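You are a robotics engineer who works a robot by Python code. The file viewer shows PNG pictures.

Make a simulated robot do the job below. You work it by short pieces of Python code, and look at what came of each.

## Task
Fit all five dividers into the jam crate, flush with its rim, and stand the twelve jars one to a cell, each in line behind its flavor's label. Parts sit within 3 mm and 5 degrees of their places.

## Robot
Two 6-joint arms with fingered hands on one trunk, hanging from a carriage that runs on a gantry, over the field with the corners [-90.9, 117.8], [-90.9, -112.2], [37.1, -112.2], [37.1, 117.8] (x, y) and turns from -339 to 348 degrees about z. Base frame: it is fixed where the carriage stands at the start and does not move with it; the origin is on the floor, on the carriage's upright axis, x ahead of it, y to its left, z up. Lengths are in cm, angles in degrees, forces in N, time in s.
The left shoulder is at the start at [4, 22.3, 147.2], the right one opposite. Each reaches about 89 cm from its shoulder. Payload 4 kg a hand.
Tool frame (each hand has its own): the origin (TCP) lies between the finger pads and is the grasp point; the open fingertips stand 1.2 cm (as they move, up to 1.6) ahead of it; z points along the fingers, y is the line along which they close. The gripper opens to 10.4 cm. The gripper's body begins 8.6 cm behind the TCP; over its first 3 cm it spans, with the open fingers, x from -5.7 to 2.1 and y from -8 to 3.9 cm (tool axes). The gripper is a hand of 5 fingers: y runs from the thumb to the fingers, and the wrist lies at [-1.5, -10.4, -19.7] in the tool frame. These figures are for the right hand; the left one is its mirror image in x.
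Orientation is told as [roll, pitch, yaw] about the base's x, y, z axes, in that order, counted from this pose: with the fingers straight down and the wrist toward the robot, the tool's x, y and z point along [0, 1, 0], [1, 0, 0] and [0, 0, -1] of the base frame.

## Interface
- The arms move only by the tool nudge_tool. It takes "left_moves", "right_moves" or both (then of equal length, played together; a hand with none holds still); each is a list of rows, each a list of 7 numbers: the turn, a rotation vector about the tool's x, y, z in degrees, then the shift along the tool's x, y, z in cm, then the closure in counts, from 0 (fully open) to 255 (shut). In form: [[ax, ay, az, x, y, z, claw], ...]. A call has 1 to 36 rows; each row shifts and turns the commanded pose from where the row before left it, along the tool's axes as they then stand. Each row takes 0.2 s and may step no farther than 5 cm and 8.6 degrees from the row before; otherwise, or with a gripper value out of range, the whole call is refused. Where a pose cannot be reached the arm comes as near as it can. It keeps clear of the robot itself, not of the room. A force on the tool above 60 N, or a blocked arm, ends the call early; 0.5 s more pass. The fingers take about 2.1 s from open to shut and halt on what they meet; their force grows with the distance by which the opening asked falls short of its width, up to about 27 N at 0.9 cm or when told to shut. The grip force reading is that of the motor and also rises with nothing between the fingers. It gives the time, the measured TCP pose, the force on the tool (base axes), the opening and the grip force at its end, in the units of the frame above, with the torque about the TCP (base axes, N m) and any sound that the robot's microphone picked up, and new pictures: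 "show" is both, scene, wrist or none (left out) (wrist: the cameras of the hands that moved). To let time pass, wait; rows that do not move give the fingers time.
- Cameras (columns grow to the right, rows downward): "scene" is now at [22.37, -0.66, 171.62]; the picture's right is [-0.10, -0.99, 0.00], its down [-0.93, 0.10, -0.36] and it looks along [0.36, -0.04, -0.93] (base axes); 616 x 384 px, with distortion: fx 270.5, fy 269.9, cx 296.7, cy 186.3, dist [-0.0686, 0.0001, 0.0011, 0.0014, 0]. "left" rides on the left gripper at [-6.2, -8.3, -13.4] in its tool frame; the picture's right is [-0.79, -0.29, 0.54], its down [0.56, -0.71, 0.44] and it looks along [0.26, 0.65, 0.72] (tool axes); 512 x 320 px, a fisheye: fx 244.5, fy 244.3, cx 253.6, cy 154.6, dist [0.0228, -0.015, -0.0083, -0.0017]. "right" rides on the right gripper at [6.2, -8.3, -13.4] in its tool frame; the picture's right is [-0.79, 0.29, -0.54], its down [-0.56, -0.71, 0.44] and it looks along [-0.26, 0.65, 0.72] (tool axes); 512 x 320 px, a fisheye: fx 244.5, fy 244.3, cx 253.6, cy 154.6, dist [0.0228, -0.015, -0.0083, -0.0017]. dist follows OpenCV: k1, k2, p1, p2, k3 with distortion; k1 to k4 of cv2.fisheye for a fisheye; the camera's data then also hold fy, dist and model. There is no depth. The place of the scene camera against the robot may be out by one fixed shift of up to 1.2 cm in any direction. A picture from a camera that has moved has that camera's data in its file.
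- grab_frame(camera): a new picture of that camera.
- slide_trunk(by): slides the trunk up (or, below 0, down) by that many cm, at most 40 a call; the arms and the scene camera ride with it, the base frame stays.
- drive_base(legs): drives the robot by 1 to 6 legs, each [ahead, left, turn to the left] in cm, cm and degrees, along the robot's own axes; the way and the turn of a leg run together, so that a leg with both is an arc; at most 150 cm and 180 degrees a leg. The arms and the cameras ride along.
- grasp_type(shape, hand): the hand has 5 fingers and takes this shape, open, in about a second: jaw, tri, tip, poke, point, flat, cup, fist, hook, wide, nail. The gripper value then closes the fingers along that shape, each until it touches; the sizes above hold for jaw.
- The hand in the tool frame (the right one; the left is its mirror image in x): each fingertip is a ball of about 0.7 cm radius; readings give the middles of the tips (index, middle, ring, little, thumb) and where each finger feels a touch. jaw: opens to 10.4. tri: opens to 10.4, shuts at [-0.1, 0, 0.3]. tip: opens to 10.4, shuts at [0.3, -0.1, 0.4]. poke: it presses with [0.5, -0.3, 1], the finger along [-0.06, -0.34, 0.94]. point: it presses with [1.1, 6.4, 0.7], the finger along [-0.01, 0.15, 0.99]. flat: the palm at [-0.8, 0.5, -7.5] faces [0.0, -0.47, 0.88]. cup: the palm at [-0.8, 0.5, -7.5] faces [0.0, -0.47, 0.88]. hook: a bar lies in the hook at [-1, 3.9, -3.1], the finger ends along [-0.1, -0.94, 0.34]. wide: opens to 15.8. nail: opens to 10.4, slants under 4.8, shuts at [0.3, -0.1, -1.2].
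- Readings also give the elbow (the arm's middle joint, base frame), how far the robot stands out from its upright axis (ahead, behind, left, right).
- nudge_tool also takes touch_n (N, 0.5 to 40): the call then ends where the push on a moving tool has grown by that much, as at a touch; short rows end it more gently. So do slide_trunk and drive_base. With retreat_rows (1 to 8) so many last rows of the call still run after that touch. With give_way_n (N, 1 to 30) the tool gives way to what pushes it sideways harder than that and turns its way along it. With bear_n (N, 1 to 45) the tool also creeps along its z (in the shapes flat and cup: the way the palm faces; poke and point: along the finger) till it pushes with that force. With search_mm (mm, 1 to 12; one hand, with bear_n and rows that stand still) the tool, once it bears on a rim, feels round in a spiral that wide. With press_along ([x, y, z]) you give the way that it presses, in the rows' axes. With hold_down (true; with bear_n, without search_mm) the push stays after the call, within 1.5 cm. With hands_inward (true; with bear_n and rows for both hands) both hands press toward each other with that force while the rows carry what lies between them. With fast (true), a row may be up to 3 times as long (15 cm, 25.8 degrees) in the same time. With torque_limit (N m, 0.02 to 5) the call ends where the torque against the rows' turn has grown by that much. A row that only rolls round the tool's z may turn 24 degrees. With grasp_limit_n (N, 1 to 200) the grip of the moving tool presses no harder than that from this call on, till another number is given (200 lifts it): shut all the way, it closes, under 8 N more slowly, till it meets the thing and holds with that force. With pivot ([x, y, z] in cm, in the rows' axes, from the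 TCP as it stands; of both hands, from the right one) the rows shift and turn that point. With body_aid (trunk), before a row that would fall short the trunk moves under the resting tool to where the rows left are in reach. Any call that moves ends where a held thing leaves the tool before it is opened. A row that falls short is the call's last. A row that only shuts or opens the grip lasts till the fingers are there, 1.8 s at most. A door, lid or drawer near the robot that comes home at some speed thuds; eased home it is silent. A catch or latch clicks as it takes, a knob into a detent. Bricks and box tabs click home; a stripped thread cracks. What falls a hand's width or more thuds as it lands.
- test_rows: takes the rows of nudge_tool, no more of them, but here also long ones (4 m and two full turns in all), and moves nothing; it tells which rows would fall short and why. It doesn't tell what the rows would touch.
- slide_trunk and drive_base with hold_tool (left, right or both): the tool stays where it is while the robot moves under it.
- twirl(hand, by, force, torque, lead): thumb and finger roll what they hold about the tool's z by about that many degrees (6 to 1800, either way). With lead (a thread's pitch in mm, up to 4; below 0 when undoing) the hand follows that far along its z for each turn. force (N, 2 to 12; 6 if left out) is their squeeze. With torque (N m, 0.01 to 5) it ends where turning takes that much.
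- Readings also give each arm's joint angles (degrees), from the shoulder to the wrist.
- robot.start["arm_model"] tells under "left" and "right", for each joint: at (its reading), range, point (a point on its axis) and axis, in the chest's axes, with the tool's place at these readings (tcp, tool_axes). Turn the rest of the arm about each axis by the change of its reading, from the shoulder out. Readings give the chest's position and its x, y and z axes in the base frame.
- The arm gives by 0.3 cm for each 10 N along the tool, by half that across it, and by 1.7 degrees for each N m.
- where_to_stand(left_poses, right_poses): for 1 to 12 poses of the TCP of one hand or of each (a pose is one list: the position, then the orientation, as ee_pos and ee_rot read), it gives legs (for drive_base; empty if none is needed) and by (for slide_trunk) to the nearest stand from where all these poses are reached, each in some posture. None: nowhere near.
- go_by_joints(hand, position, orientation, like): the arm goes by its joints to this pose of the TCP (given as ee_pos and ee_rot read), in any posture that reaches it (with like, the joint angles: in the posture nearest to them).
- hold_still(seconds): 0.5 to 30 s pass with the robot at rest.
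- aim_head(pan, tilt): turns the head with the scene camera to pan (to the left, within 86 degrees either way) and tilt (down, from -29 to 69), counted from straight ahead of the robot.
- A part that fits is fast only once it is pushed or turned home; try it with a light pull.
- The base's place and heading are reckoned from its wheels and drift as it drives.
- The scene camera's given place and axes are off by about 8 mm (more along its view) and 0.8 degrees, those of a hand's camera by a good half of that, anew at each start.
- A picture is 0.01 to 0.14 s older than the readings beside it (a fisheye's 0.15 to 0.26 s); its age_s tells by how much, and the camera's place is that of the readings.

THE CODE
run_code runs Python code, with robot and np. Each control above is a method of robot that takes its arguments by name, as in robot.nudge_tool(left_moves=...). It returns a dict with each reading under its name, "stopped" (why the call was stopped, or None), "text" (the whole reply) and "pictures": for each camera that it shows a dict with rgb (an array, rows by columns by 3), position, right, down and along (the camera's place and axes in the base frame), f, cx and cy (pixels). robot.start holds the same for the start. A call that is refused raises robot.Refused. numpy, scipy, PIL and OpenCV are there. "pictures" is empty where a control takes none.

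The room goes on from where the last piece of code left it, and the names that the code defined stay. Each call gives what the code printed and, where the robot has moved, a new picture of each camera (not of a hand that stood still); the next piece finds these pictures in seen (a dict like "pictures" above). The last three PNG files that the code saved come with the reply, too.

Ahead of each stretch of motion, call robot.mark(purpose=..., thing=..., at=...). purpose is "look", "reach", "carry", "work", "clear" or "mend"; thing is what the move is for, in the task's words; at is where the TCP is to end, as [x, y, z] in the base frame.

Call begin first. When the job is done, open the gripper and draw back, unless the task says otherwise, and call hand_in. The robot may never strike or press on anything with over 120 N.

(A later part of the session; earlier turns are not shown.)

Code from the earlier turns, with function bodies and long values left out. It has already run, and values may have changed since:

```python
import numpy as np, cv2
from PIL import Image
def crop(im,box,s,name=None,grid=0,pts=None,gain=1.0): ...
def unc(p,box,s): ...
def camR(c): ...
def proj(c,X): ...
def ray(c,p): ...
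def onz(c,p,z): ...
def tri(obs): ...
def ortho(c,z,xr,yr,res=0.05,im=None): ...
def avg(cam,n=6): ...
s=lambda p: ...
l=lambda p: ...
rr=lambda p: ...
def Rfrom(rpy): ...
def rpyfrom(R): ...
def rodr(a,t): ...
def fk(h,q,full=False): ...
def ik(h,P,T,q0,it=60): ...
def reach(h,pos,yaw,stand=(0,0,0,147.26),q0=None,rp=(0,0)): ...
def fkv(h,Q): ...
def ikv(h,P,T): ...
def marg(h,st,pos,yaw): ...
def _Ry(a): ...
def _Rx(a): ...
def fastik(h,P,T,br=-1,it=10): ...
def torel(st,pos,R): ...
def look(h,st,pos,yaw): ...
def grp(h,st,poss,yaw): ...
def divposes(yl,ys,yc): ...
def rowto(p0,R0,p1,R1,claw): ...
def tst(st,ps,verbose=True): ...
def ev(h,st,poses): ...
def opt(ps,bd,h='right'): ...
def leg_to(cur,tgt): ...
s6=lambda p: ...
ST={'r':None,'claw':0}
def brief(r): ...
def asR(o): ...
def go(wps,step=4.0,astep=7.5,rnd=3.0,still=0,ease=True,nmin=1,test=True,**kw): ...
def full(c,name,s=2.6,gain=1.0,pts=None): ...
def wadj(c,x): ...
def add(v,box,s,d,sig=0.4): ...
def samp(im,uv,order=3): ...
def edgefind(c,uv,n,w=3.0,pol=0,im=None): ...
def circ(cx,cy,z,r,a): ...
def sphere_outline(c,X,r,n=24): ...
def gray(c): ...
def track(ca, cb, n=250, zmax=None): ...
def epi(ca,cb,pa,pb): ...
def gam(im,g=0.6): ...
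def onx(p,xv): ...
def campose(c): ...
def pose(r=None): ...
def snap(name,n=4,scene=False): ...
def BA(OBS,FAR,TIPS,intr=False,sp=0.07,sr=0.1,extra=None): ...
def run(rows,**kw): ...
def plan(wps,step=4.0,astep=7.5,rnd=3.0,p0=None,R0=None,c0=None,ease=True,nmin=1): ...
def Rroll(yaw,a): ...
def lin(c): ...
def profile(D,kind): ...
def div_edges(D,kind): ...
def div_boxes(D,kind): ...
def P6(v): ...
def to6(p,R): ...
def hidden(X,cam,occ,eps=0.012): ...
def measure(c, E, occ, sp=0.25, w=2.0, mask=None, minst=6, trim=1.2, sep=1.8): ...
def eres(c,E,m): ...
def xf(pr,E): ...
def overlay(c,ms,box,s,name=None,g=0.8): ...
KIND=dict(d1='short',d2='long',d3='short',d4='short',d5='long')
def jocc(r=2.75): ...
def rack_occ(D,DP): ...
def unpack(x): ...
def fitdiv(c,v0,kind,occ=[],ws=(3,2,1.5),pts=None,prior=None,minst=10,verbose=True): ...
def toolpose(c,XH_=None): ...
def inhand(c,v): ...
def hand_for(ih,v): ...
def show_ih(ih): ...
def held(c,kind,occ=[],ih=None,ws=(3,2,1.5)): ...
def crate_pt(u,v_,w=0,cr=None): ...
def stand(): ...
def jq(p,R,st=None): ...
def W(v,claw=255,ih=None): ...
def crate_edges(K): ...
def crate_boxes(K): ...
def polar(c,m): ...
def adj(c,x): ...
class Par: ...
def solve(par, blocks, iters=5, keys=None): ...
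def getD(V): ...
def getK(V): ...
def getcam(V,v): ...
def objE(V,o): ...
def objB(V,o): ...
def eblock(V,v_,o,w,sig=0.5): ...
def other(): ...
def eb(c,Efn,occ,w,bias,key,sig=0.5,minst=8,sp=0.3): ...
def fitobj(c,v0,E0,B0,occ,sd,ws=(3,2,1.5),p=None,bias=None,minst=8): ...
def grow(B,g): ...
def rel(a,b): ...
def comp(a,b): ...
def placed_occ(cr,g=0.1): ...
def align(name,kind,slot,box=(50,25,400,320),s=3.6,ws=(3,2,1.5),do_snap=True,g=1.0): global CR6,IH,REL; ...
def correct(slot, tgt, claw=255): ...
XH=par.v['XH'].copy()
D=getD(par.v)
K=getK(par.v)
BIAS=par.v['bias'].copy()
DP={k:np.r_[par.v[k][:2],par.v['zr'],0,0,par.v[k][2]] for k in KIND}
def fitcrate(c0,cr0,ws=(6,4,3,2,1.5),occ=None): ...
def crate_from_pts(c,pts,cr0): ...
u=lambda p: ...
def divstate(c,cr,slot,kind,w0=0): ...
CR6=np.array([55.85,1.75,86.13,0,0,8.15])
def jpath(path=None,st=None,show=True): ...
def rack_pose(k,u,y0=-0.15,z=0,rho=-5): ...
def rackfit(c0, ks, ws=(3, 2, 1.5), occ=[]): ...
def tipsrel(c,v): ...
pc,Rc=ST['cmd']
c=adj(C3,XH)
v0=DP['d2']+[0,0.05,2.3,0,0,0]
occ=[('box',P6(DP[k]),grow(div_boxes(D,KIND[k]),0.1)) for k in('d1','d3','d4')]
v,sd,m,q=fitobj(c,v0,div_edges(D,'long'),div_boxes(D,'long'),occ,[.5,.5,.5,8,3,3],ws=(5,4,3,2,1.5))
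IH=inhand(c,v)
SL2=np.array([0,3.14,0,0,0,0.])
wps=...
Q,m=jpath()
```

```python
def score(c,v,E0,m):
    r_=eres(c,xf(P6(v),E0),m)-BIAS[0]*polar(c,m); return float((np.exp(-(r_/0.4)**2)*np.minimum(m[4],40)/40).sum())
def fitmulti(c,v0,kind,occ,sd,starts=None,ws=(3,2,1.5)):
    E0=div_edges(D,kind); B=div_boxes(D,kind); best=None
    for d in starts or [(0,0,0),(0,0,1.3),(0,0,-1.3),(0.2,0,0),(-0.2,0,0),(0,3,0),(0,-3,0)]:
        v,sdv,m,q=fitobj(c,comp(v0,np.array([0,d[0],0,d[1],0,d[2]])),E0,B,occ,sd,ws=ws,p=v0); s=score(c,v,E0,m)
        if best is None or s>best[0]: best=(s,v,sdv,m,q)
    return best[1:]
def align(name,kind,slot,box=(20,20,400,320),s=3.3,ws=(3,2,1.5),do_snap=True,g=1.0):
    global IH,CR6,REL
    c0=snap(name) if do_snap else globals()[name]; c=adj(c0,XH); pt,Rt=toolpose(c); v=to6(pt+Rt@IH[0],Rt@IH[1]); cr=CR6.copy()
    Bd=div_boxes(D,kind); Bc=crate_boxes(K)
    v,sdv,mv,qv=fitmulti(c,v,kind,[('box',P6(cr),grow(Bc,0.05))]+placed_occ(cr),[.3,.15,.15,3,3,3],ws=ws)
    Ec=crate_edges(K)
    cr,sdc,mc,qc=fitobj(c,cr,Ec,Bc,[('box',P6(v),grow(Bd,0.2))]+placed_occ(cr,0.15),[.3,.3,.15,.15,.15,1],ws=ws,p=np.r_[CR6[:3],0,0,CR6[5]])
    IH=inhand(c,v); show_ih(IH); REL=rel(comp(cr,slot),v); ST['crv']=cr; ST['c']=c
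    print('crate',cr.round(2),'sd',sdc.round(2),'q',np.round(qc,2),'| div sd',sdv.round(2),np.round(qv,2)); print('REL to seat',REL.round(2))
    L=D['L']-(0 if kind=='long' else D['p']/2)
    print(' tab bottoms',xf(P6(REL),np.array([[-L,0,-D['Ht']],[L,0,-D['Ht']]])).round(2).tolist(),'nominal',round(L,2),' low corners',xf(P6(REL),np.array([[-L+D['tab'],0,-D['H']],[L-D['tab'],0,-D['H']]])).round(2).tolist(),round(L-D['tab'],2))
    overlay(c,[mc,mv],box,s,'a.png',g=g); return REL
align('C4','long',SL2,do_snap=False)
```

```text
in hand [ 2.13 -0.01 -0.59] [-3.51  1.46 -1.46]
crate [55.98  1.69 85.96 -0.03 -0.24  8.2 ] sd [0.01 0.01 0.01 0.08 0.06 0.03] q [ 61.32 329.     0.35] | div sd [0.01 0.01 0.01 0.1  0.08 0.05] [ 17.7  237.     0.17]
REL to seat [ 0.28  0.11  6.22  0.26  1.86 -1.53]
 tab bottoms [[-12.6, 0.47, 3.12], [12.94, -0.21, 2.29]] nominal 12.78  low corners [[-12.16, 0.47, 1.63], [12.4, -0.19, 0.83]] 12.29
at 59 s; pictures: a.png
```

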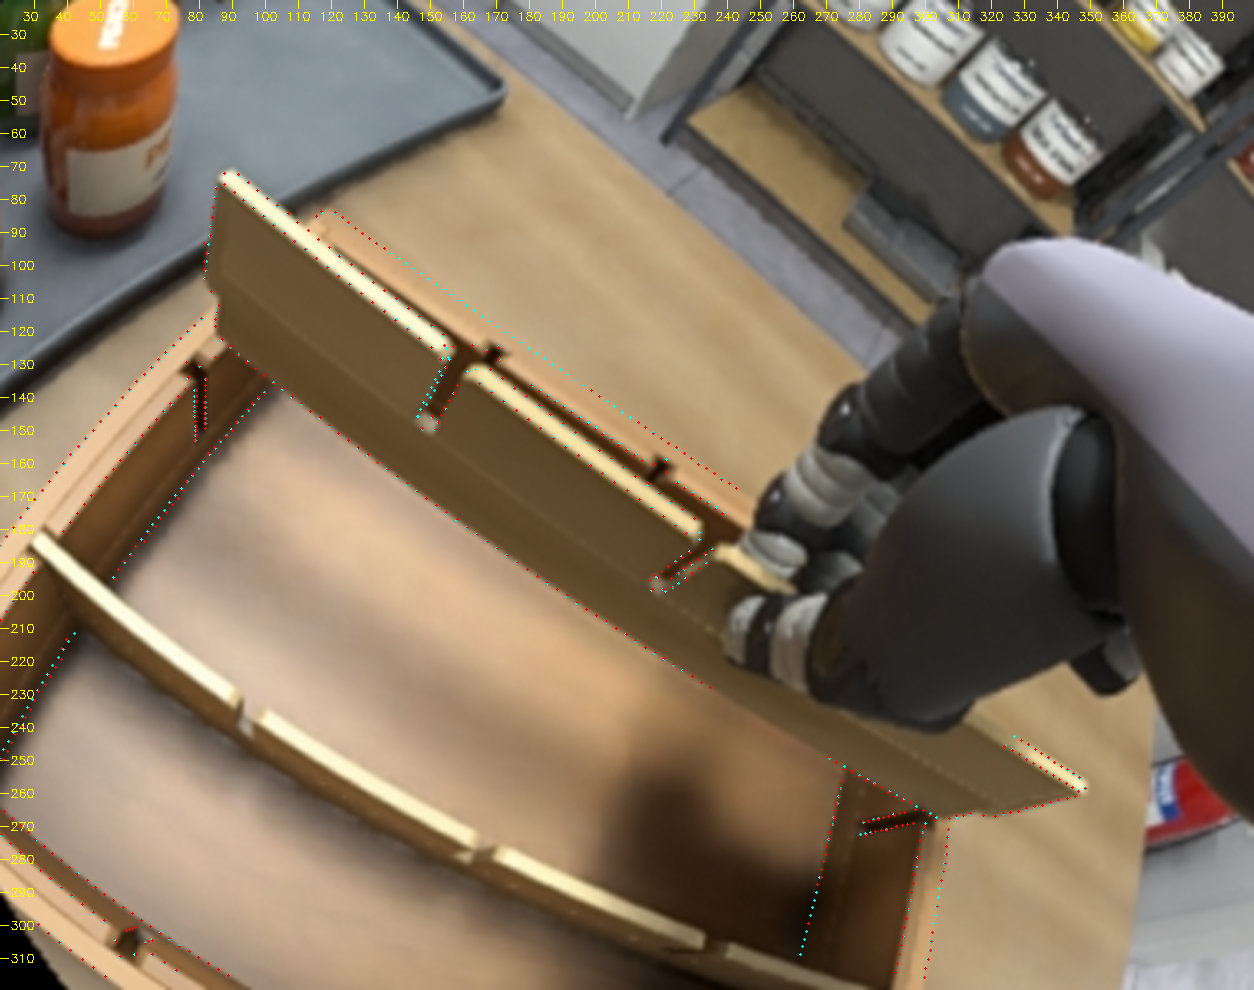

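```python
go([correct(SL2,[0,0,5.75,0,0,0]),correct(SL2,[0,0,5.35,0,0,0])],step=0.5,astep=1.5,rnd=0,ease=False,still=1,touch_n=3)
align('C5','long',SL2)
```

```text
t 60.0 stop: None pos [57.2, 5.24, 90.8] rot [-2.0, -3.6, 99.8] F [0.3, -0.6, -0.9] T [-0.04, -0.02, 0.01] w 0.14 g 9.3
    right_fingertips: [[0.58, 0.64, 0.37], [-0.93, 0.65, 0.33], [-2.64, -0.41, -6.55], [-4.22, -0.64, -7.04], [0.0, -0.82, 0.21]]
    right_touch: [[0.63, 0.2, 0.24], [-1.04, 0.05, 0.23], -, -, [-0.01, -0.2, 0.29]]
    right_joint angles: [-24.4, 61.7, 0.0, 65.1, 115.4, -23.2, -59.5]
    right joints allow a turn about the tool's z of: [0.0, -30.0]
    cmd [57.24  5.15 90.7 ] [-1.91 -3.43 99.84]
C5 cam-based pose [57.32  5.03 90.77] [-1.97 -3.44 99.7 ]
in hand [ 2.11 -0.04 -0.59] [-3.6   1.53 -0.66]
crate [55.83  1.64 85.93  0.01 -0.21  8.18] sd [0.01 0.01 0.01 0.07 0.05 0.03] q [ 78.48 382.     0.31] | div sd [0.01 0.01 0.01 0.1  0.08 0.05] [ 18.49 233.     0.19]
REL to seat [-0.15 -0.12  5.36 -0.14 -0.18  0.83]
 tab bottoms [[-12.92, -0.31, 1.8], [12.64, 0.06, 1.88]] nominal 12.78  low corners [[-12.42, -0.31, 0.32], [12.15, 0.05, 0.4]] 12.29
at 60 s; pictures: scene, right, a.png
```

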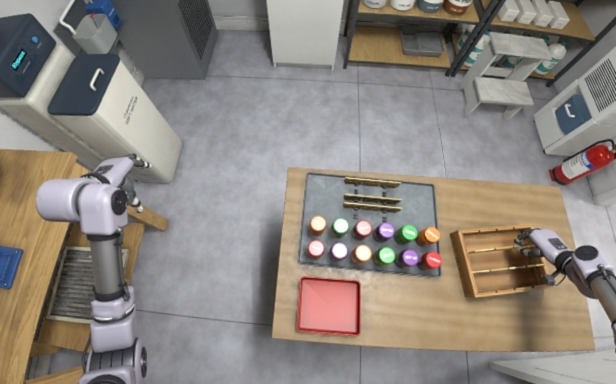

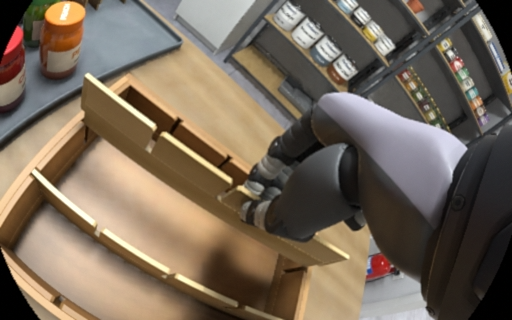

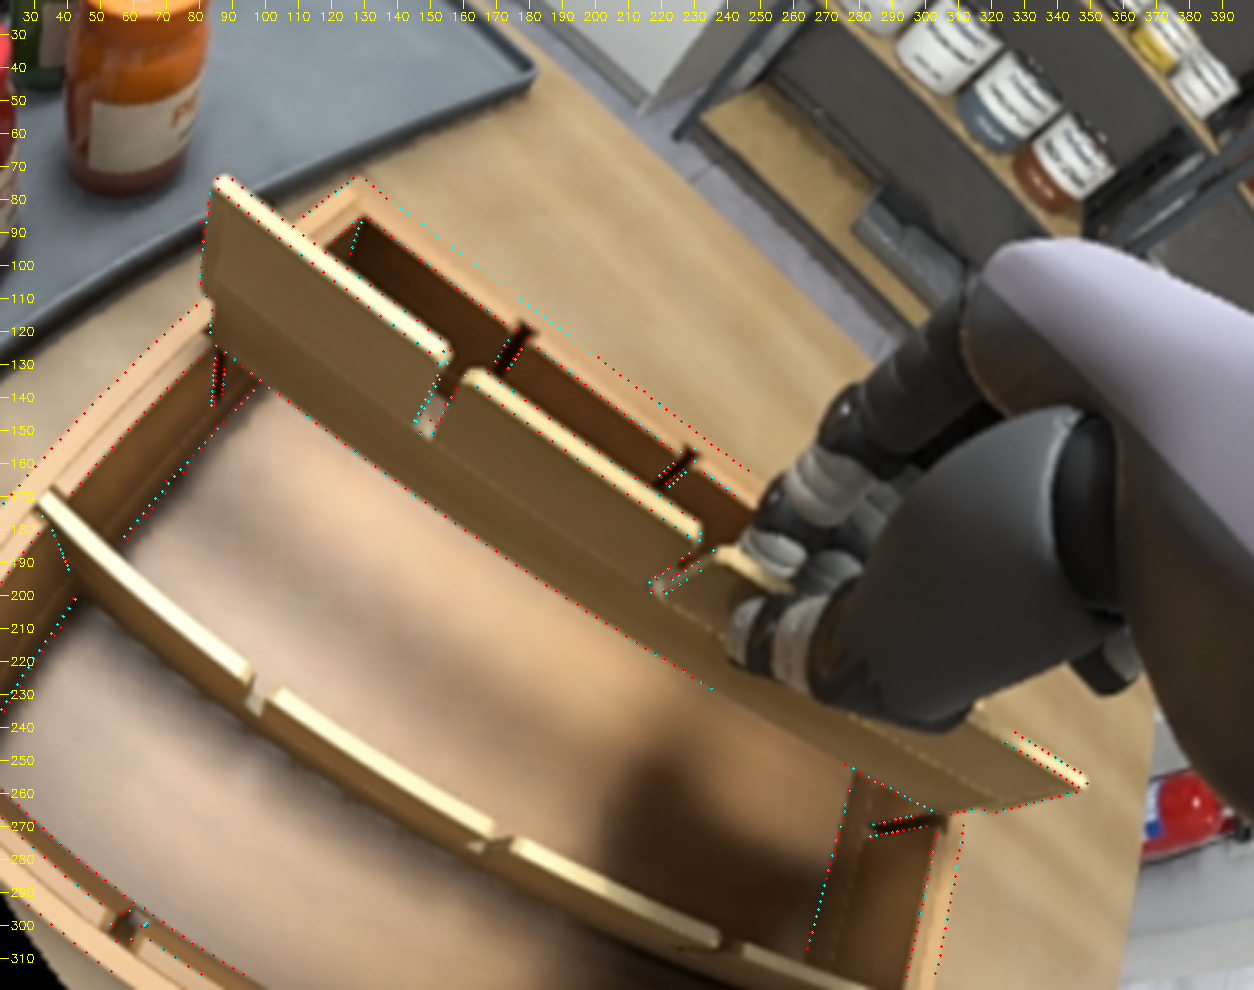

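```python
w1=correct(SL2,[0,0,5.15,0,0,0]); w2=correct(SL2,[0,0,3.85,0,0,0])
rows=plan([w1],ease=False)+plan([w2],step=0.3,ease=False,p0=w1[0],R0=w1[1])+[[0]*6+[255]]
run(rows,touch_n=2)
align('C6','long',SL2)
```

```text
t 61.7 stop: None pos [57.23, 5.33, 89.33] rot [-1.9, -3.5, 99.3] F [0.6, -0.3, 0.5] T [0.02, 0.0, 0.01] w 0.14 g 8.7
    right_fingertips: [[0.58, 0.64, 0.37], [-0.93, 0.65, 0.33], [-2.64, -0.41, -6.55], [-4.22, -0.64, -7.04], [0.0, -0.82, 0.21]]
    right_touch: [[0.62, 0.21, 0.31], [-1.03, 0.12, 0.33], -, -, [0.0, -0.12, 0.32]]
    right_joint angles: [-20.2, 58.4, 0.0, 61.4, 112.1, -25.3, -60.5]
    right joints allow a turn about the tool's z of: [0.0, -20.0]
    cmd [57.38  5.26 89.19] [-1.73 -3.58 99.  ]
C6 cam-based pose [57.44  5.21 89.26] [-1.99 -3.52 99.22]
in hand [ 2.12 -0.04 -0.6 ] [-3.57  1.43 -0.7 ]
crate [56.06  1.74 86.06  0.09 -0.29  8.25] sd [0.01 0.01 0.01 0.08 0.04 0.03] q [ 76.98 354.     0.34] | div sd [0.01 0.01 0.02 0.1  0.08 0.05] [ 28.04 228.     0.19]
REL to seat [-0.25 -0.01  3.72 -0.1  -0.22  0.24]
 tab bottoms [[-13.02, -0.07, 0.15], [12.55, 0.04, 0.25]] nominal 12.78  low corners [[-12.52, -0.07, -1.32], [12.06, 0.03, -1.23]] 12.29
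at 62 s; pictures: scene, right, a.png
```

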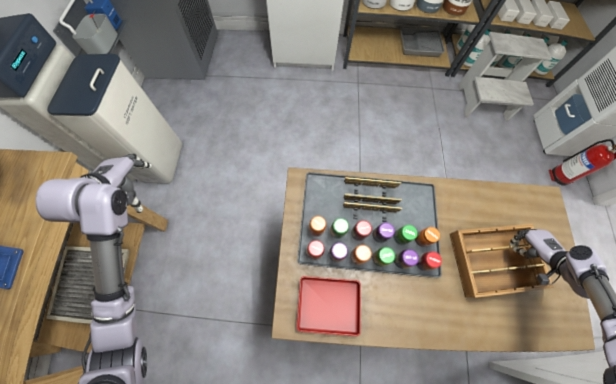

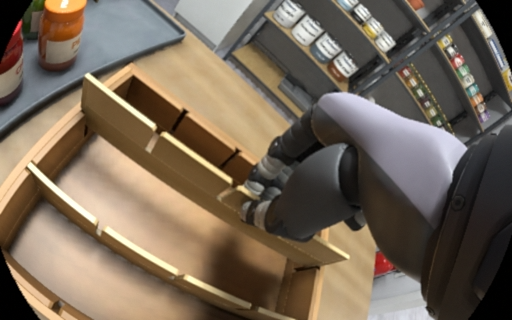

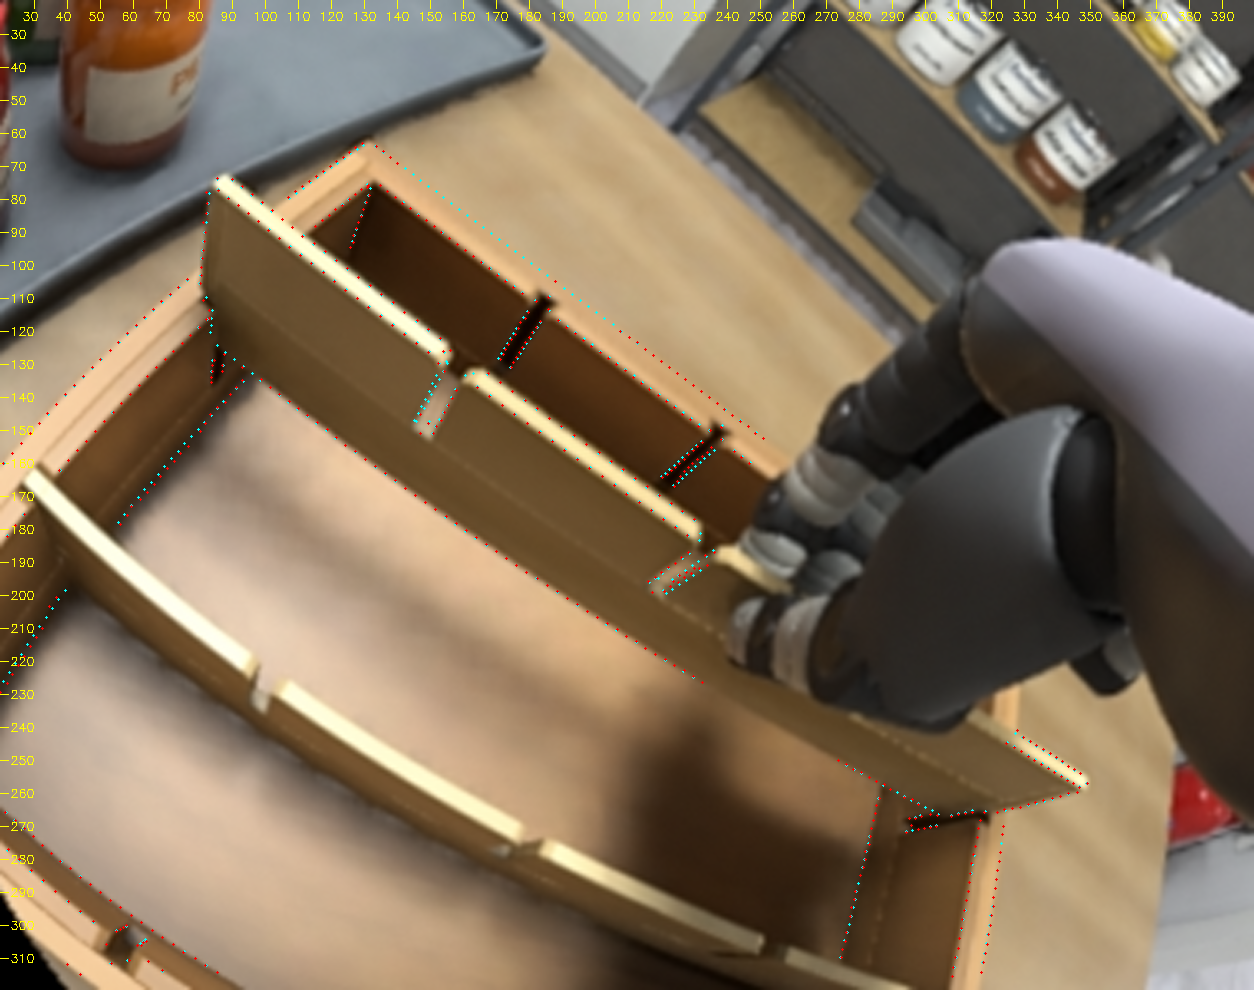

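```python
go([correct(SL2,[0,0,3.66,0,0,0])],step=0.3,ease=False,still=1,touch_n=2.5)
align('C7','long',SL2)
```

```text
t 62.2 stop: None pos [57.43, 5.4, 89.37] rot [-1.5, -4.2, 98.5] F [-0.5, -0.3, -0.8] T [-0.01, -0.01, 0.0] w 0.15 g 8.9
    right_fingertips: [[0.58, 0.64, 0.37], [-0.93, 0.65, 0.33], [-2.64, -0.41, -6.55], [-4.22, -0.64, -7.04], [0.0, -0.82, 0.21]]
    right_touch: [[0.64, 0.22, 0.28], [-1.07, 0.15, 0.34], -, -, [0.09, -0.21, 0.31]]
    right_joint angles: [-19.3, 58.4, 0.0, 59.7, 114.8, -26.1, -63.0]
    right joints allow a turn about the tool's z of: [0.0, -20.0]
    cmd [57.62  5.3  89.13] [-1.5  -3.68 98.74]
C7 cam-based pose [57.54  5.45 89.4 ] [-1.49 -4.11 98.73]
in hand [ 2.11 -0.05 -0.6 ] [-3.61  1.44 -0.47]
crate [56.02  1.94 86.17  0.15 -0.1   8.15] sd [0.01 0.01 0.01 0.08 0.04 0.03] q [ 71.74 342.     0.34] | div sd [0.01 0.01 0.01 0.1  0.08 0.05] [ 23.79 230.     0.16]
REL to seat [-0.11  0.02  3.77  0.35  0.09  0.1 ]
 tab bottoms [[-12.9, 0.02, 0.27], [12.66, 0.06, 0.23]] nominal 12.78  low corners [[-12.41, 0.03, -1.21], [12.17, 0.07, -1.25]] 12.29
at 62 s; pictures: scene, a.png
```

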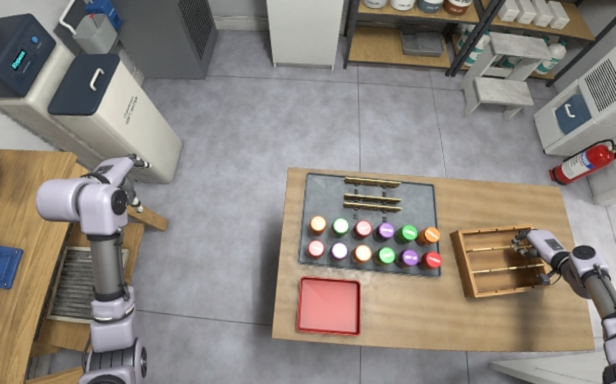

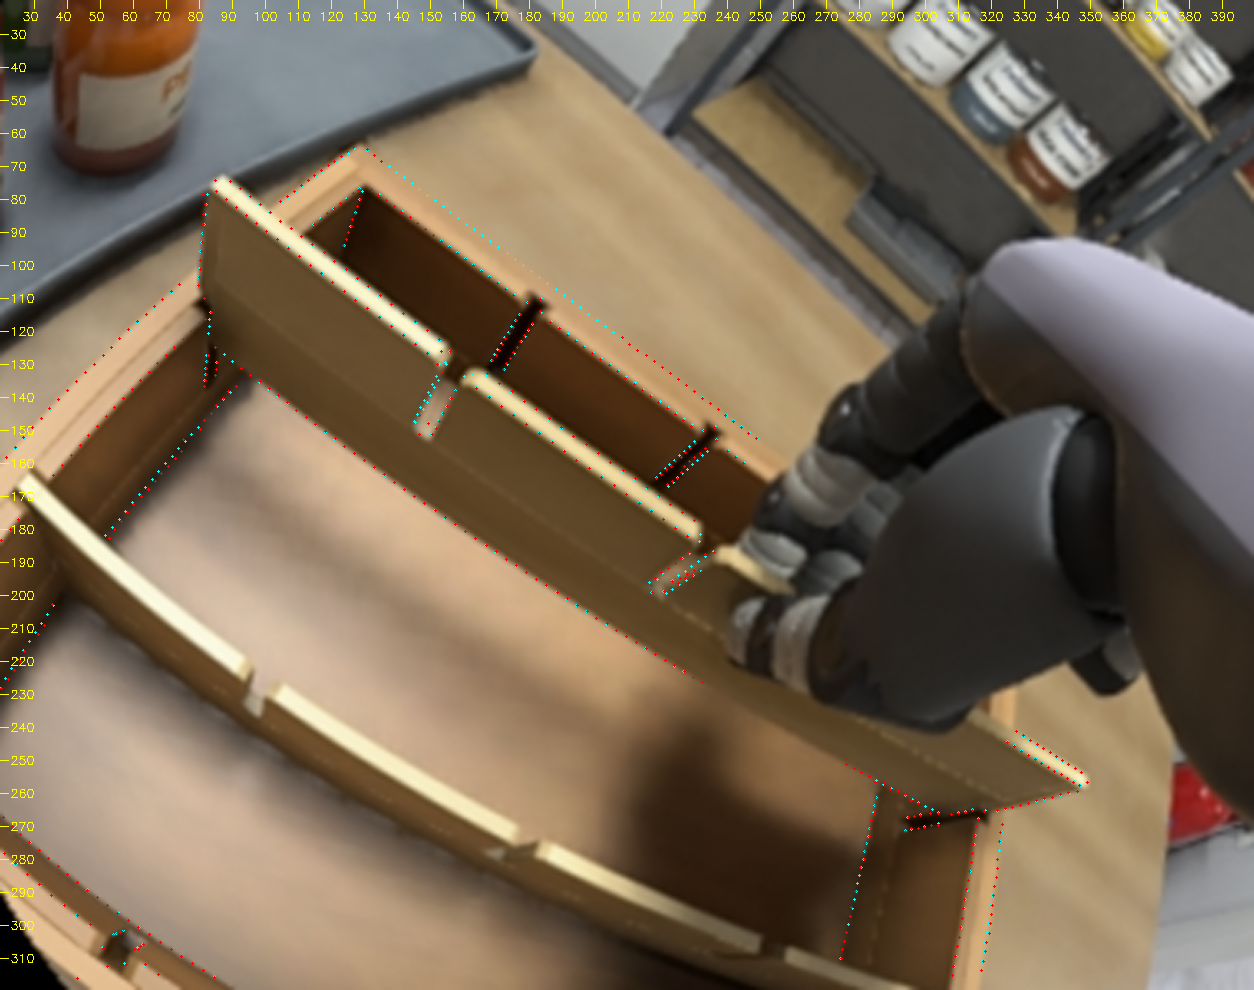

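```python
w1=correct(SL2,[0.04,0,3.62,0.2,0,0]); w2=correct(SL2,[0.04,0,2.0,0.2,0,0])
rows=plan([w1],ease=False)+plan([w2],step=0.28,ease=False,p0=w1[0],R0=w1[1])+[[0]*6+[255]]
run(rows,touch_n=2.5)
align('C8','long',SL2)
```

```text
t 63.5 stop: stopped in row 4 (right hand): the force on the tool changed by as much as was asked; the commanded pose now lies on the row's line, as far along as the tool got pos [57.56, 5.38, 88.88] rot [-1.5, -3.6, 98.6] F [-1.4, -1.2, -0.8] T [-0.02, 0.02, -0.03] w 0.17 g 9.2
    right_fingertips: [[0.58, 0.64, 0.37], [-0.93, 0.65, 0.33], [-2.64, -0.41, -6.55], [-4.22, -0.64, -7.04], [0.0, -0.82, 0.21]]
    right_touch: [[0.62, 0.12, 0.33], [-0.98, 0.1, 0.3], -, -, [0.03, -0.18, 0.28]]
    right_joint angles: [-17.9, 57.6, 0.0, 58.2, 113.3, -27.2, -63.0]
    right joints allow a turn about the tool's z of: [0.0, -20.0]
    stopped in row 4 (right hand): the force on the tool changed by as much as was asked; the commanded pose now lies on the row's line, as far along as the tool got
    cmd [57.78  5.3  88.88] [-1.59 -3.53 98.64]
C8 cam-based pose [57.69  5.26 88.94] [-1.52 -3.6  98.61]
in hand [ 2.15 -0.03 -0.62] [-3.39  2.25 -0.84]
crate [55.88  1.78 86.11  0.07 -0.25  8.14] sd [0.01 0.01 0.01 0.08 0.04 0.04] q [ 76.69 344.     0.35] | div sd [0.01 0.01 0.01 0.1  0.08 0.06] [ 22.39 228.     0.18]
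REL to seat [ 0.15 -0.03  3.39  0.17  1.03 -0.32]
 tab bottoms [[-12.7, 0.05, 0.11], [12.86, -0.09, -0.35]] nominal 12.78  low corners [[-12.23, 0.05, -1.38], [12.34, -0.09, -1.82]] 12.29
at 63 s; pictures: scene, right, a.png
```

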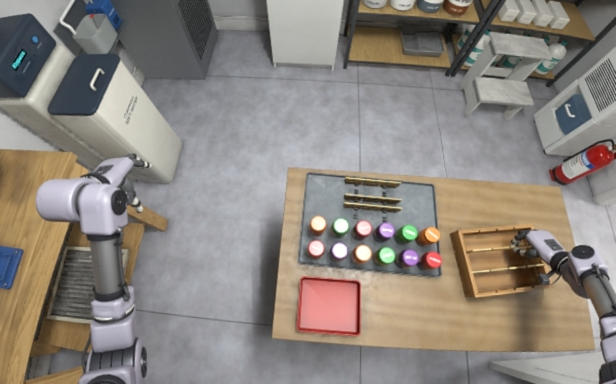

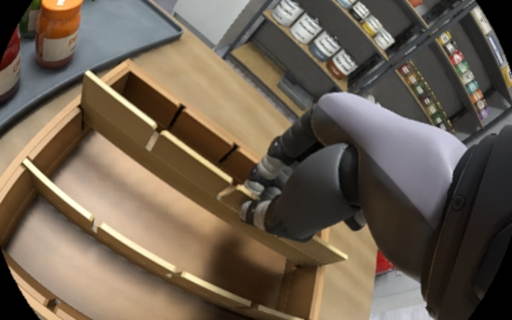

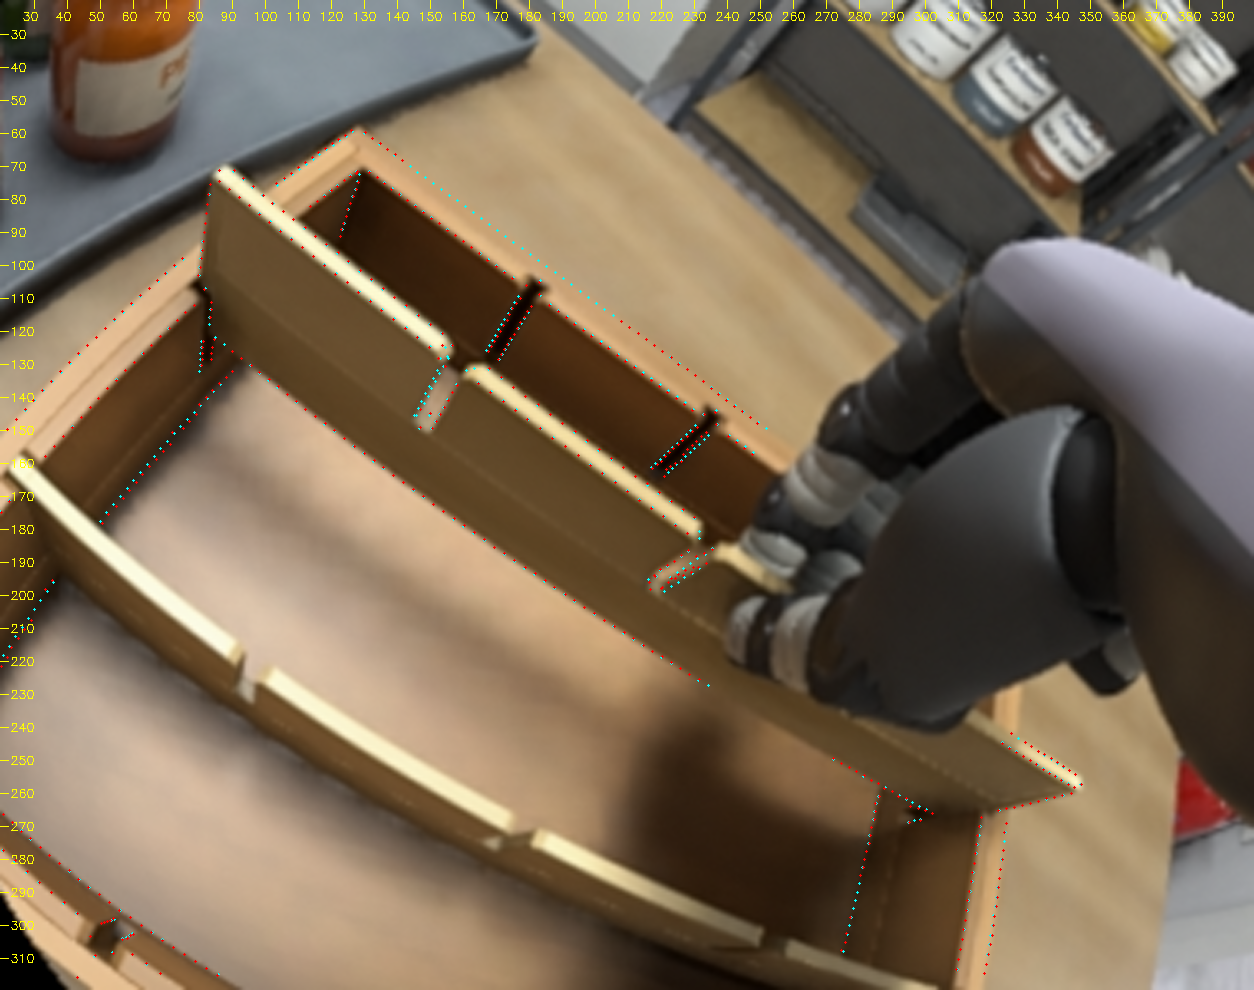

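```python
c=ST['c']; cr=ST['crv']; v=comp(comp(cr,SL2),REL)
def wire(c,Es,box,s,name=None,g=0.8):
    im=crop(gam(c['rgb'],g),box,s,grid=10); im0=im.copy()
    for E,col in Es:
        for e in E:
            q=(proj(c,np.linspace(e[0],e[1],12))-box[:2]+0.5)*s-0.5; cv2.polylines(im,[np.rint(q).astype(np.int32)],False,col,1)
    o=np.hstack([im0,im])
    if name: Image.fromarray(o).save(name)
    return o
o1=wire(c,[(xf(P6(cr),crate_edges(K)),(0,255,255)),(xf(P6(v),div_edges(D,'long')),(255,0,0))],(65,88,105,135),14)
o2=wire(c,[(xf(P6(cr),crate_edges(K)),(0,255,255)),(xf(P6(v),div_edges(D,'long')),(255,0,0))],(292,250,332,280),14)
Image.fromarray(np.vstack([o1,o2])).save('a.png')
```

```text
at 63 s; pictures: a.png
```

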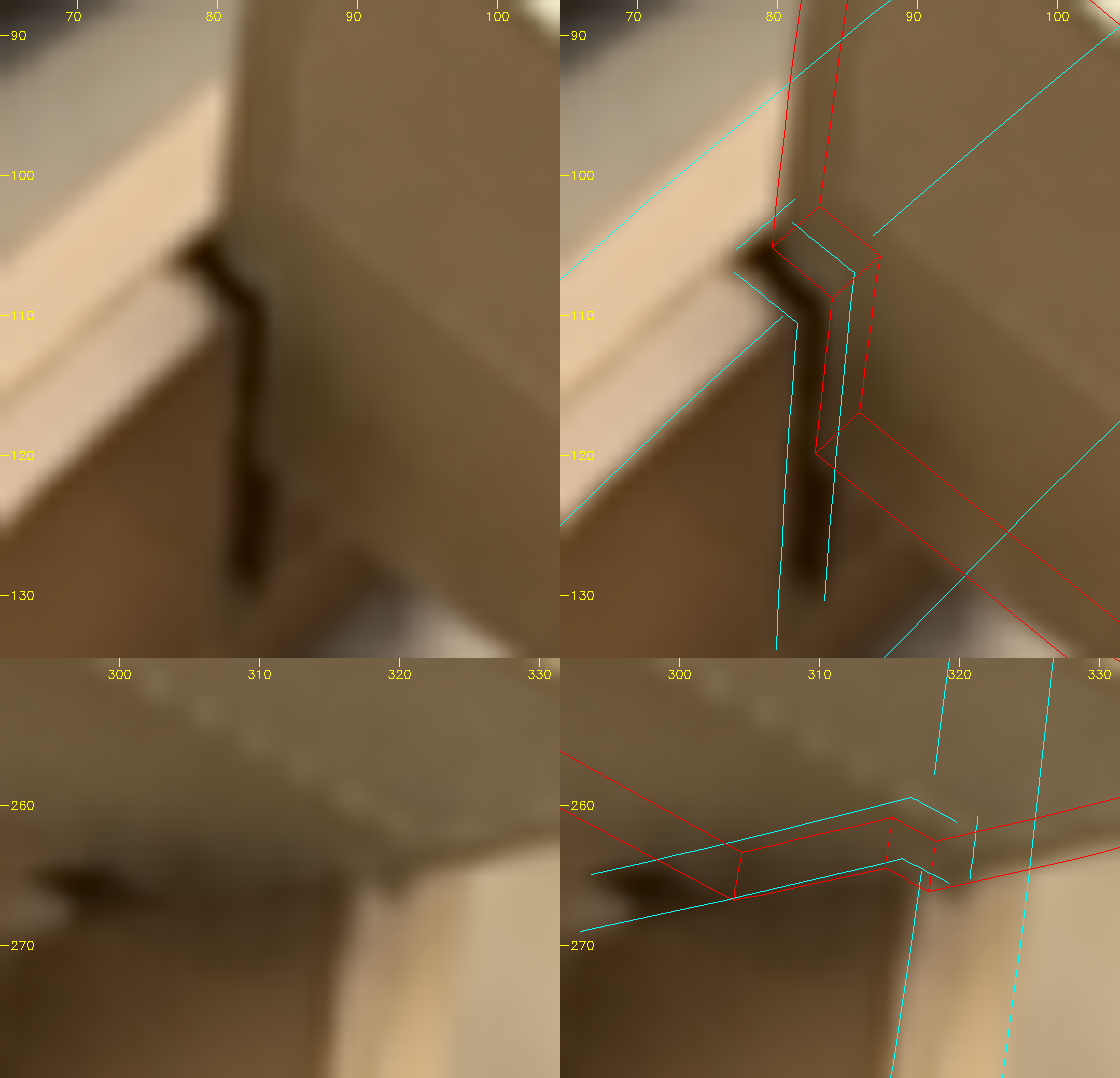

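```python
w1=correct(SL2,[0.08,-0.08,3.4,0,0.9,0.05]); w2=correct(SL2,[0.06,-0.06,3.15,0,0,0.05]); w3=correct(SL2,[0.04,-0.03,2.4,0,0,0])
rows=plan([w1],ease=False)+plan([w2],step=0.15,ease=False,p0=w1[0],R0=w1[1],astep=0.5)+plan([w3],step=0.26,ease=False,p0=w2[0],R0=w2[1])+[[0]*6+[255]]
run(rows,touch_n=3)
align('C9','long',SL2)
```

```text
t 65.1 stop: stopped in row 6 (right hand): the force on the tool changed by as much as was asked; the commanded pose now lies on the row's line, as far along as the tool got pos [57.37, 5.29, 88.54] rot [-2.6, -3.5, 99.0] F [-2.4, -1.4, -1.4] T [0.0, -0.02, -0.03] w 0.17 g 8.8
    right_fingertips: [[0.57, 0.67, 0.4], [-0.93, 0.65, 0.33], [-2.64, -0.41, -6.55], [-4.22, -0.64, -7.04], [0.12, -0.66, 0.2]]
    right_touch: [[0.59, 0.18, 0.26], [-0.98, 0.27, 0.25], -, -, [0.03, -0.21, 0.31]]
    right_joint angles: [-17.9, 56.8, 0.0, 58.7, 111.4, -26.1, -62.7]
    right joints allow a turn about the tool's z of: [0.0, -20.0]
    stopped in row 6 (right hand): the force on the tool changed by as much as was asked; the commanded pose now lies on the row's line, as far along as the tool got
    cmd [57.71  5.28 88.53] [-2.63 -3.35 99.06]
C9 cam-based pose [57.51  5.13 88.54] [-2.55 -3.51 99.09]
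in hand [ 2.15  0.   -0.59] [-3.77  1.08 -1.05]
crate [55.81  1.66 86.17  0.07 -0.16  8.21] sd [0.01 0.01 0.01 0.08 0.04 0.03] q [ 83.4  346.     0.36] | div sd [0.01 0.01 0.02 0.1  0.09 0.06] [ 22.66 219.     0.16]
REL to seat [ 0.02 -0.01  2.86 -0.29 -1.24 -0.25]
 tab bottoms [[-12.69, 0.03, -0.93], [12.87, -0.08, -0.38]] nominal 12.78  low corners [[-12.16, 0.02, -2.4], [12.41, -0.09, -1.87]] 12.29
at 65 s; pictures: scene, right, a.png
```

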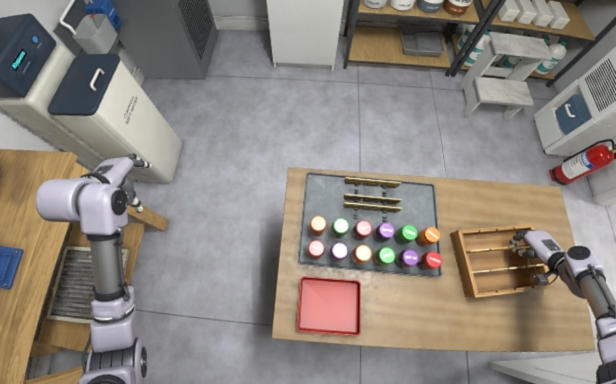

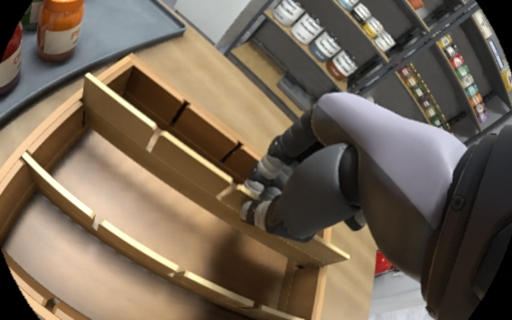

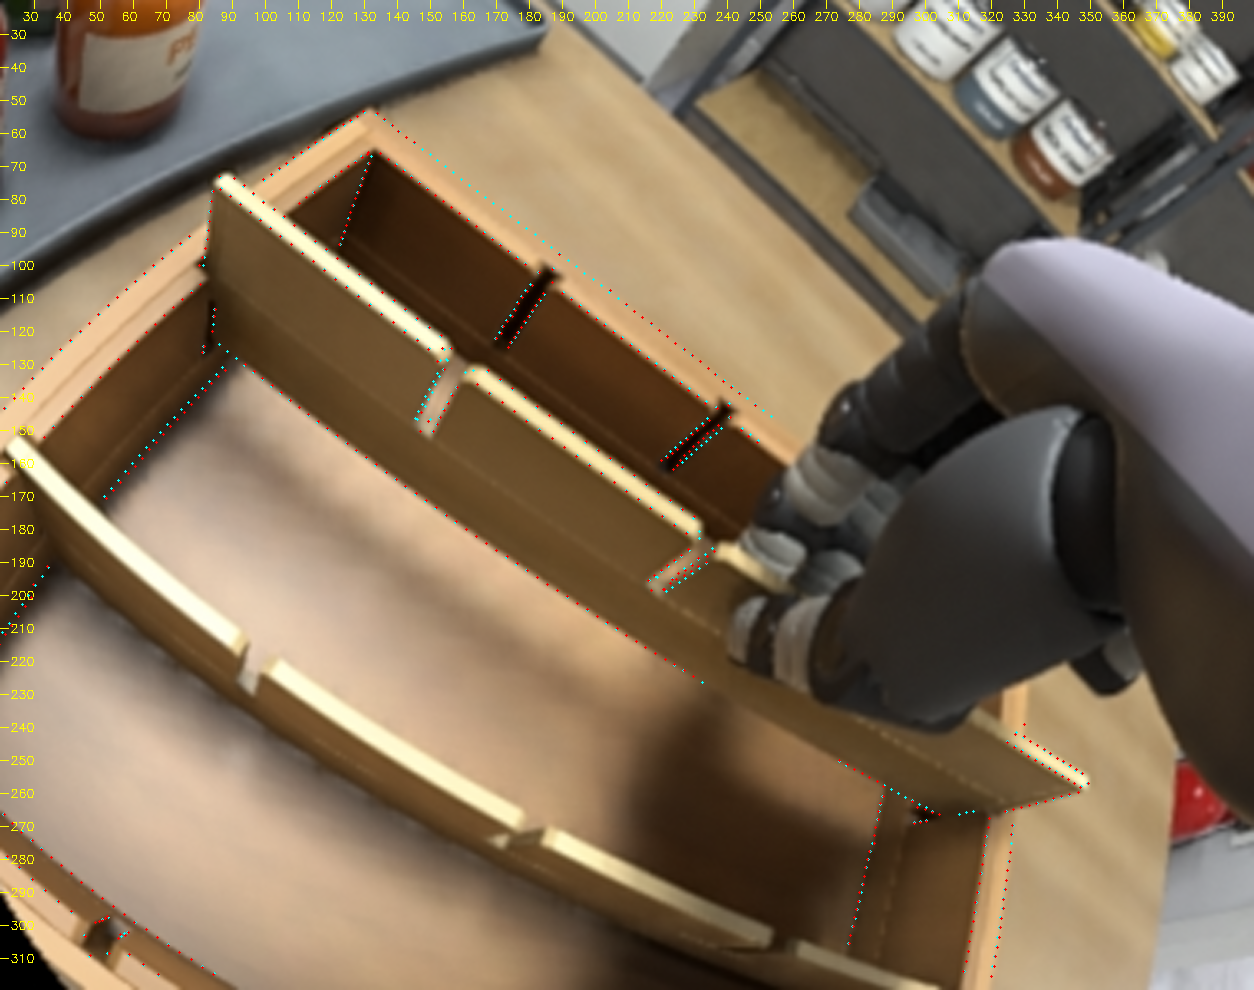

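```python
w1=correct(SL2,[-0.17,-0.05,2.75,0,-0.5,-0.1]); w2=correct(SL2,[-0.17,-0.05,2.2,0,0,-0.05]); w3=correct(SL2,[-0.15,-0.05,1.0,0,0,-0.05])
rows=plan([w1],ease=False)+plan([w2],step=0.28,ease=False,p0=w1[0],R0=w1[1])+plan([w3],step=0.4,ease=False,p0=w2[0],R0=w2[1])+[[0]*6+[255]]
run(rows,touch_n=4.5)
align('C10','long',SL2)
```

```text
t 67.1 stop: None pos [57.31, 5.18, 86.62] rot [-1.3, -3.7, 98.9] F [0.0, 0.2, -0.5] T [-0.03, -0.05, 0.02] w 0.19 g 8.9
    right_fingertips: [[0.57, 0.67, 0.4], [-0.93, 0.65, 0.33], [-2.64, -0.41, -6.55], [-4.22, -0.64, -7.04], [0.12, -0.66, 0.2]]
    right_touch: [[0.59, 0.18, 0.24], [-0.94, 0.28, 0.31], -, -, [-0.04, -0.12, 0.32]]
    right_joint angles: [-11.3, 53.7, 0.0, 50.0, 113.2, -31.2, -70.2]
    right joints allow a turn about the tool's z of: [0.0, -10.0]
    cmd [57.54  5.23 86.62] [-1.39 -3.66 99.2 ]
C10 cam-based pose [57.54  5.12 86.68] [-1.28 -3.61 98.99]
in hand [ 2.14 -0.06 -0.4 ] [-2.96 -0.52 -0.32]
crate [55.92  1.72 86.03 -0.02 -0.19  8.22] sd [0.01 0.01 0.01 0.07 0.04 0.03] q [ 63.2  385.     0.32] | div sd [0.01 0.02 0.03 0.13 0.19 0.12] [ 97.49 181.     0.91]
REL to seat [-0.05 -0.11  1.    0.68 -1.6   0.34]
 tab bottoms [[-12.73, -0.15, -2.87], [12.83, 0.0, -2.16]] nominal 12.78  low corners [[-12.2, -0.13, -4.33], [12.37, 0.02, -3.64]] 12.29
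at 67 s; pictures: scene, right, a.png
```

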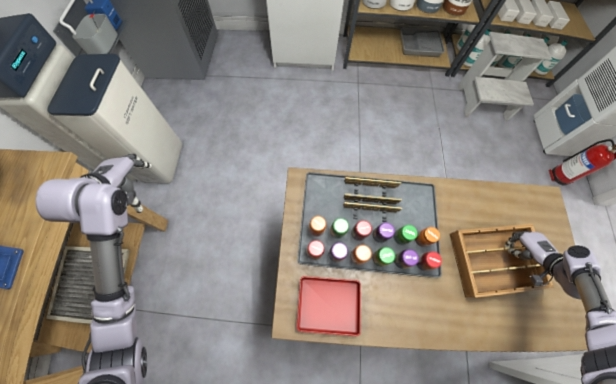

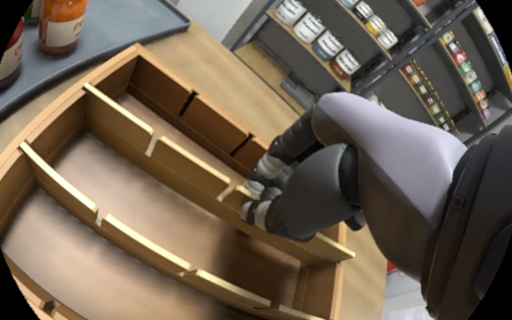

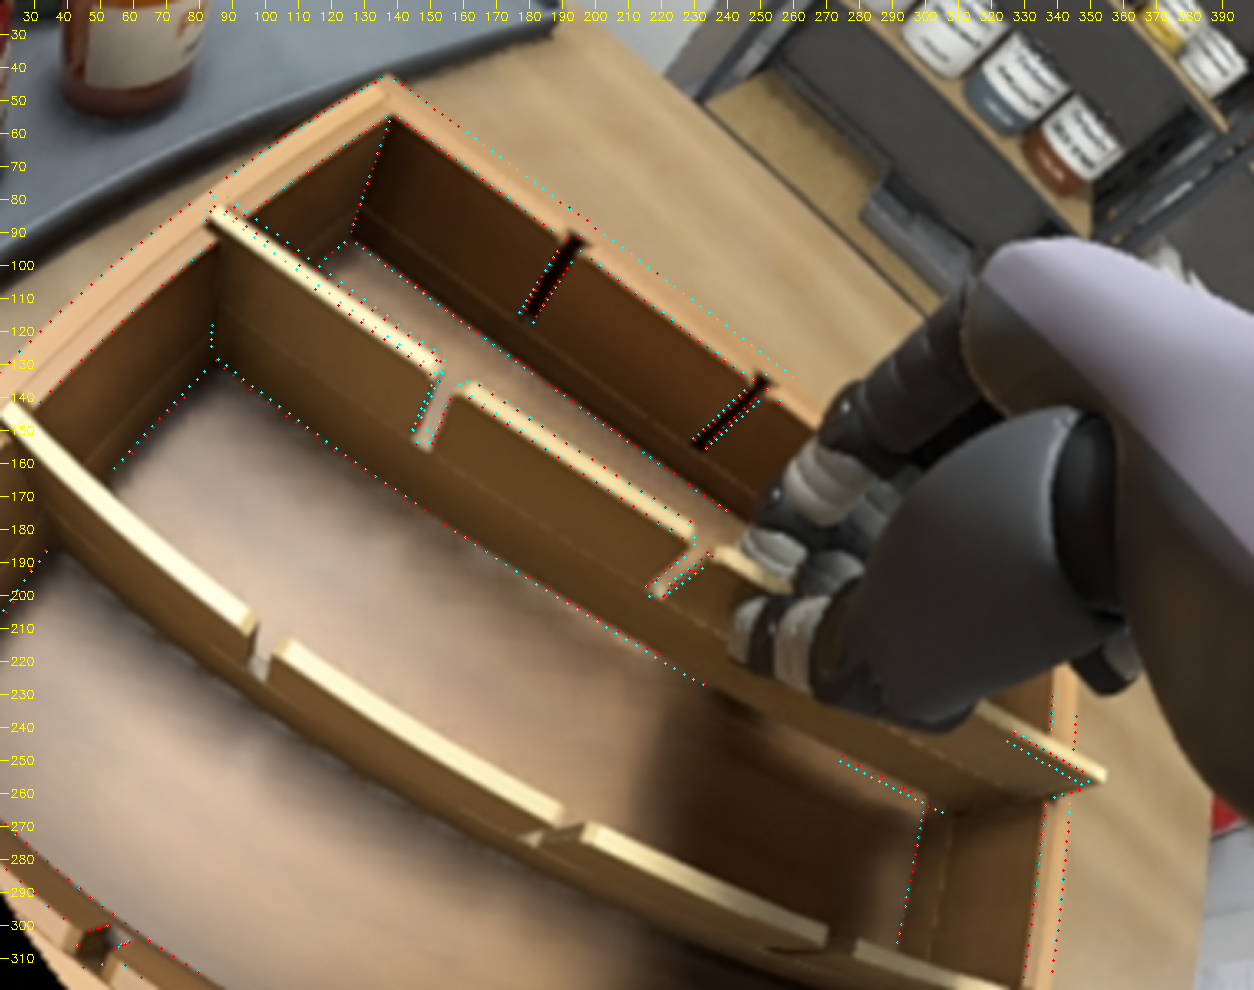

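```python
def fitmulti(c,v0,kind,occ,sd,starts=None,ws=(3,2,1.5)):
    E0=div_edges(D,kind); B=div_boxes(D,kind); best=None
    for d in starts or [(0,0,0,0),(0,0,0,1.3),(0,0,0,-1.3),(0.2,0,0,0),(-0.2,0,0,0),(0,3,0,0),(0,-3,0,0),(0,0,2,0),(0,0,-2,0),(0,0,4,0),(0,0,-4,0)]:
        v,sdv,m,q=fitobj(c,comp(v0,np.array([0,d[0],0,d[1],d[2],d[3]])),E0,B,occ,sd,ws=ws,p=v0); s=score(c,v,E0,m)
        if best is None or s>best[0]: best=(s,v,sdv,m,q)
    return best[1:]
align('C10','long',SL2,do_snap=False)
```

```text
in hand [ 2.18 -0.03 -0.47] [-3.09 -2.38 -0.55]
crate [55.92  1.72 86.03 -0.   -0.19  8.22] sd [0.01 0.01 0.01 0.07 0.04 0.03] q [ 63.96 383.     0.32] | div sd [0.01 0.02 0.02 0.11 0.14 0.1 ] [ 17.52 198.     0.19]
REL to seat [-0.1  -0.09  1.07  0.54 -3.44 -0.  ]
 tab bottoms [[-12.65, -0.05, -3.2], [12.88, -0.06, -1.67]] nominal 12.78  low corners [[-12.07, -0.04, -4.65], [12.47, -0.04, -3.17]] 12.29
at 67 s; pictures: a.png
```

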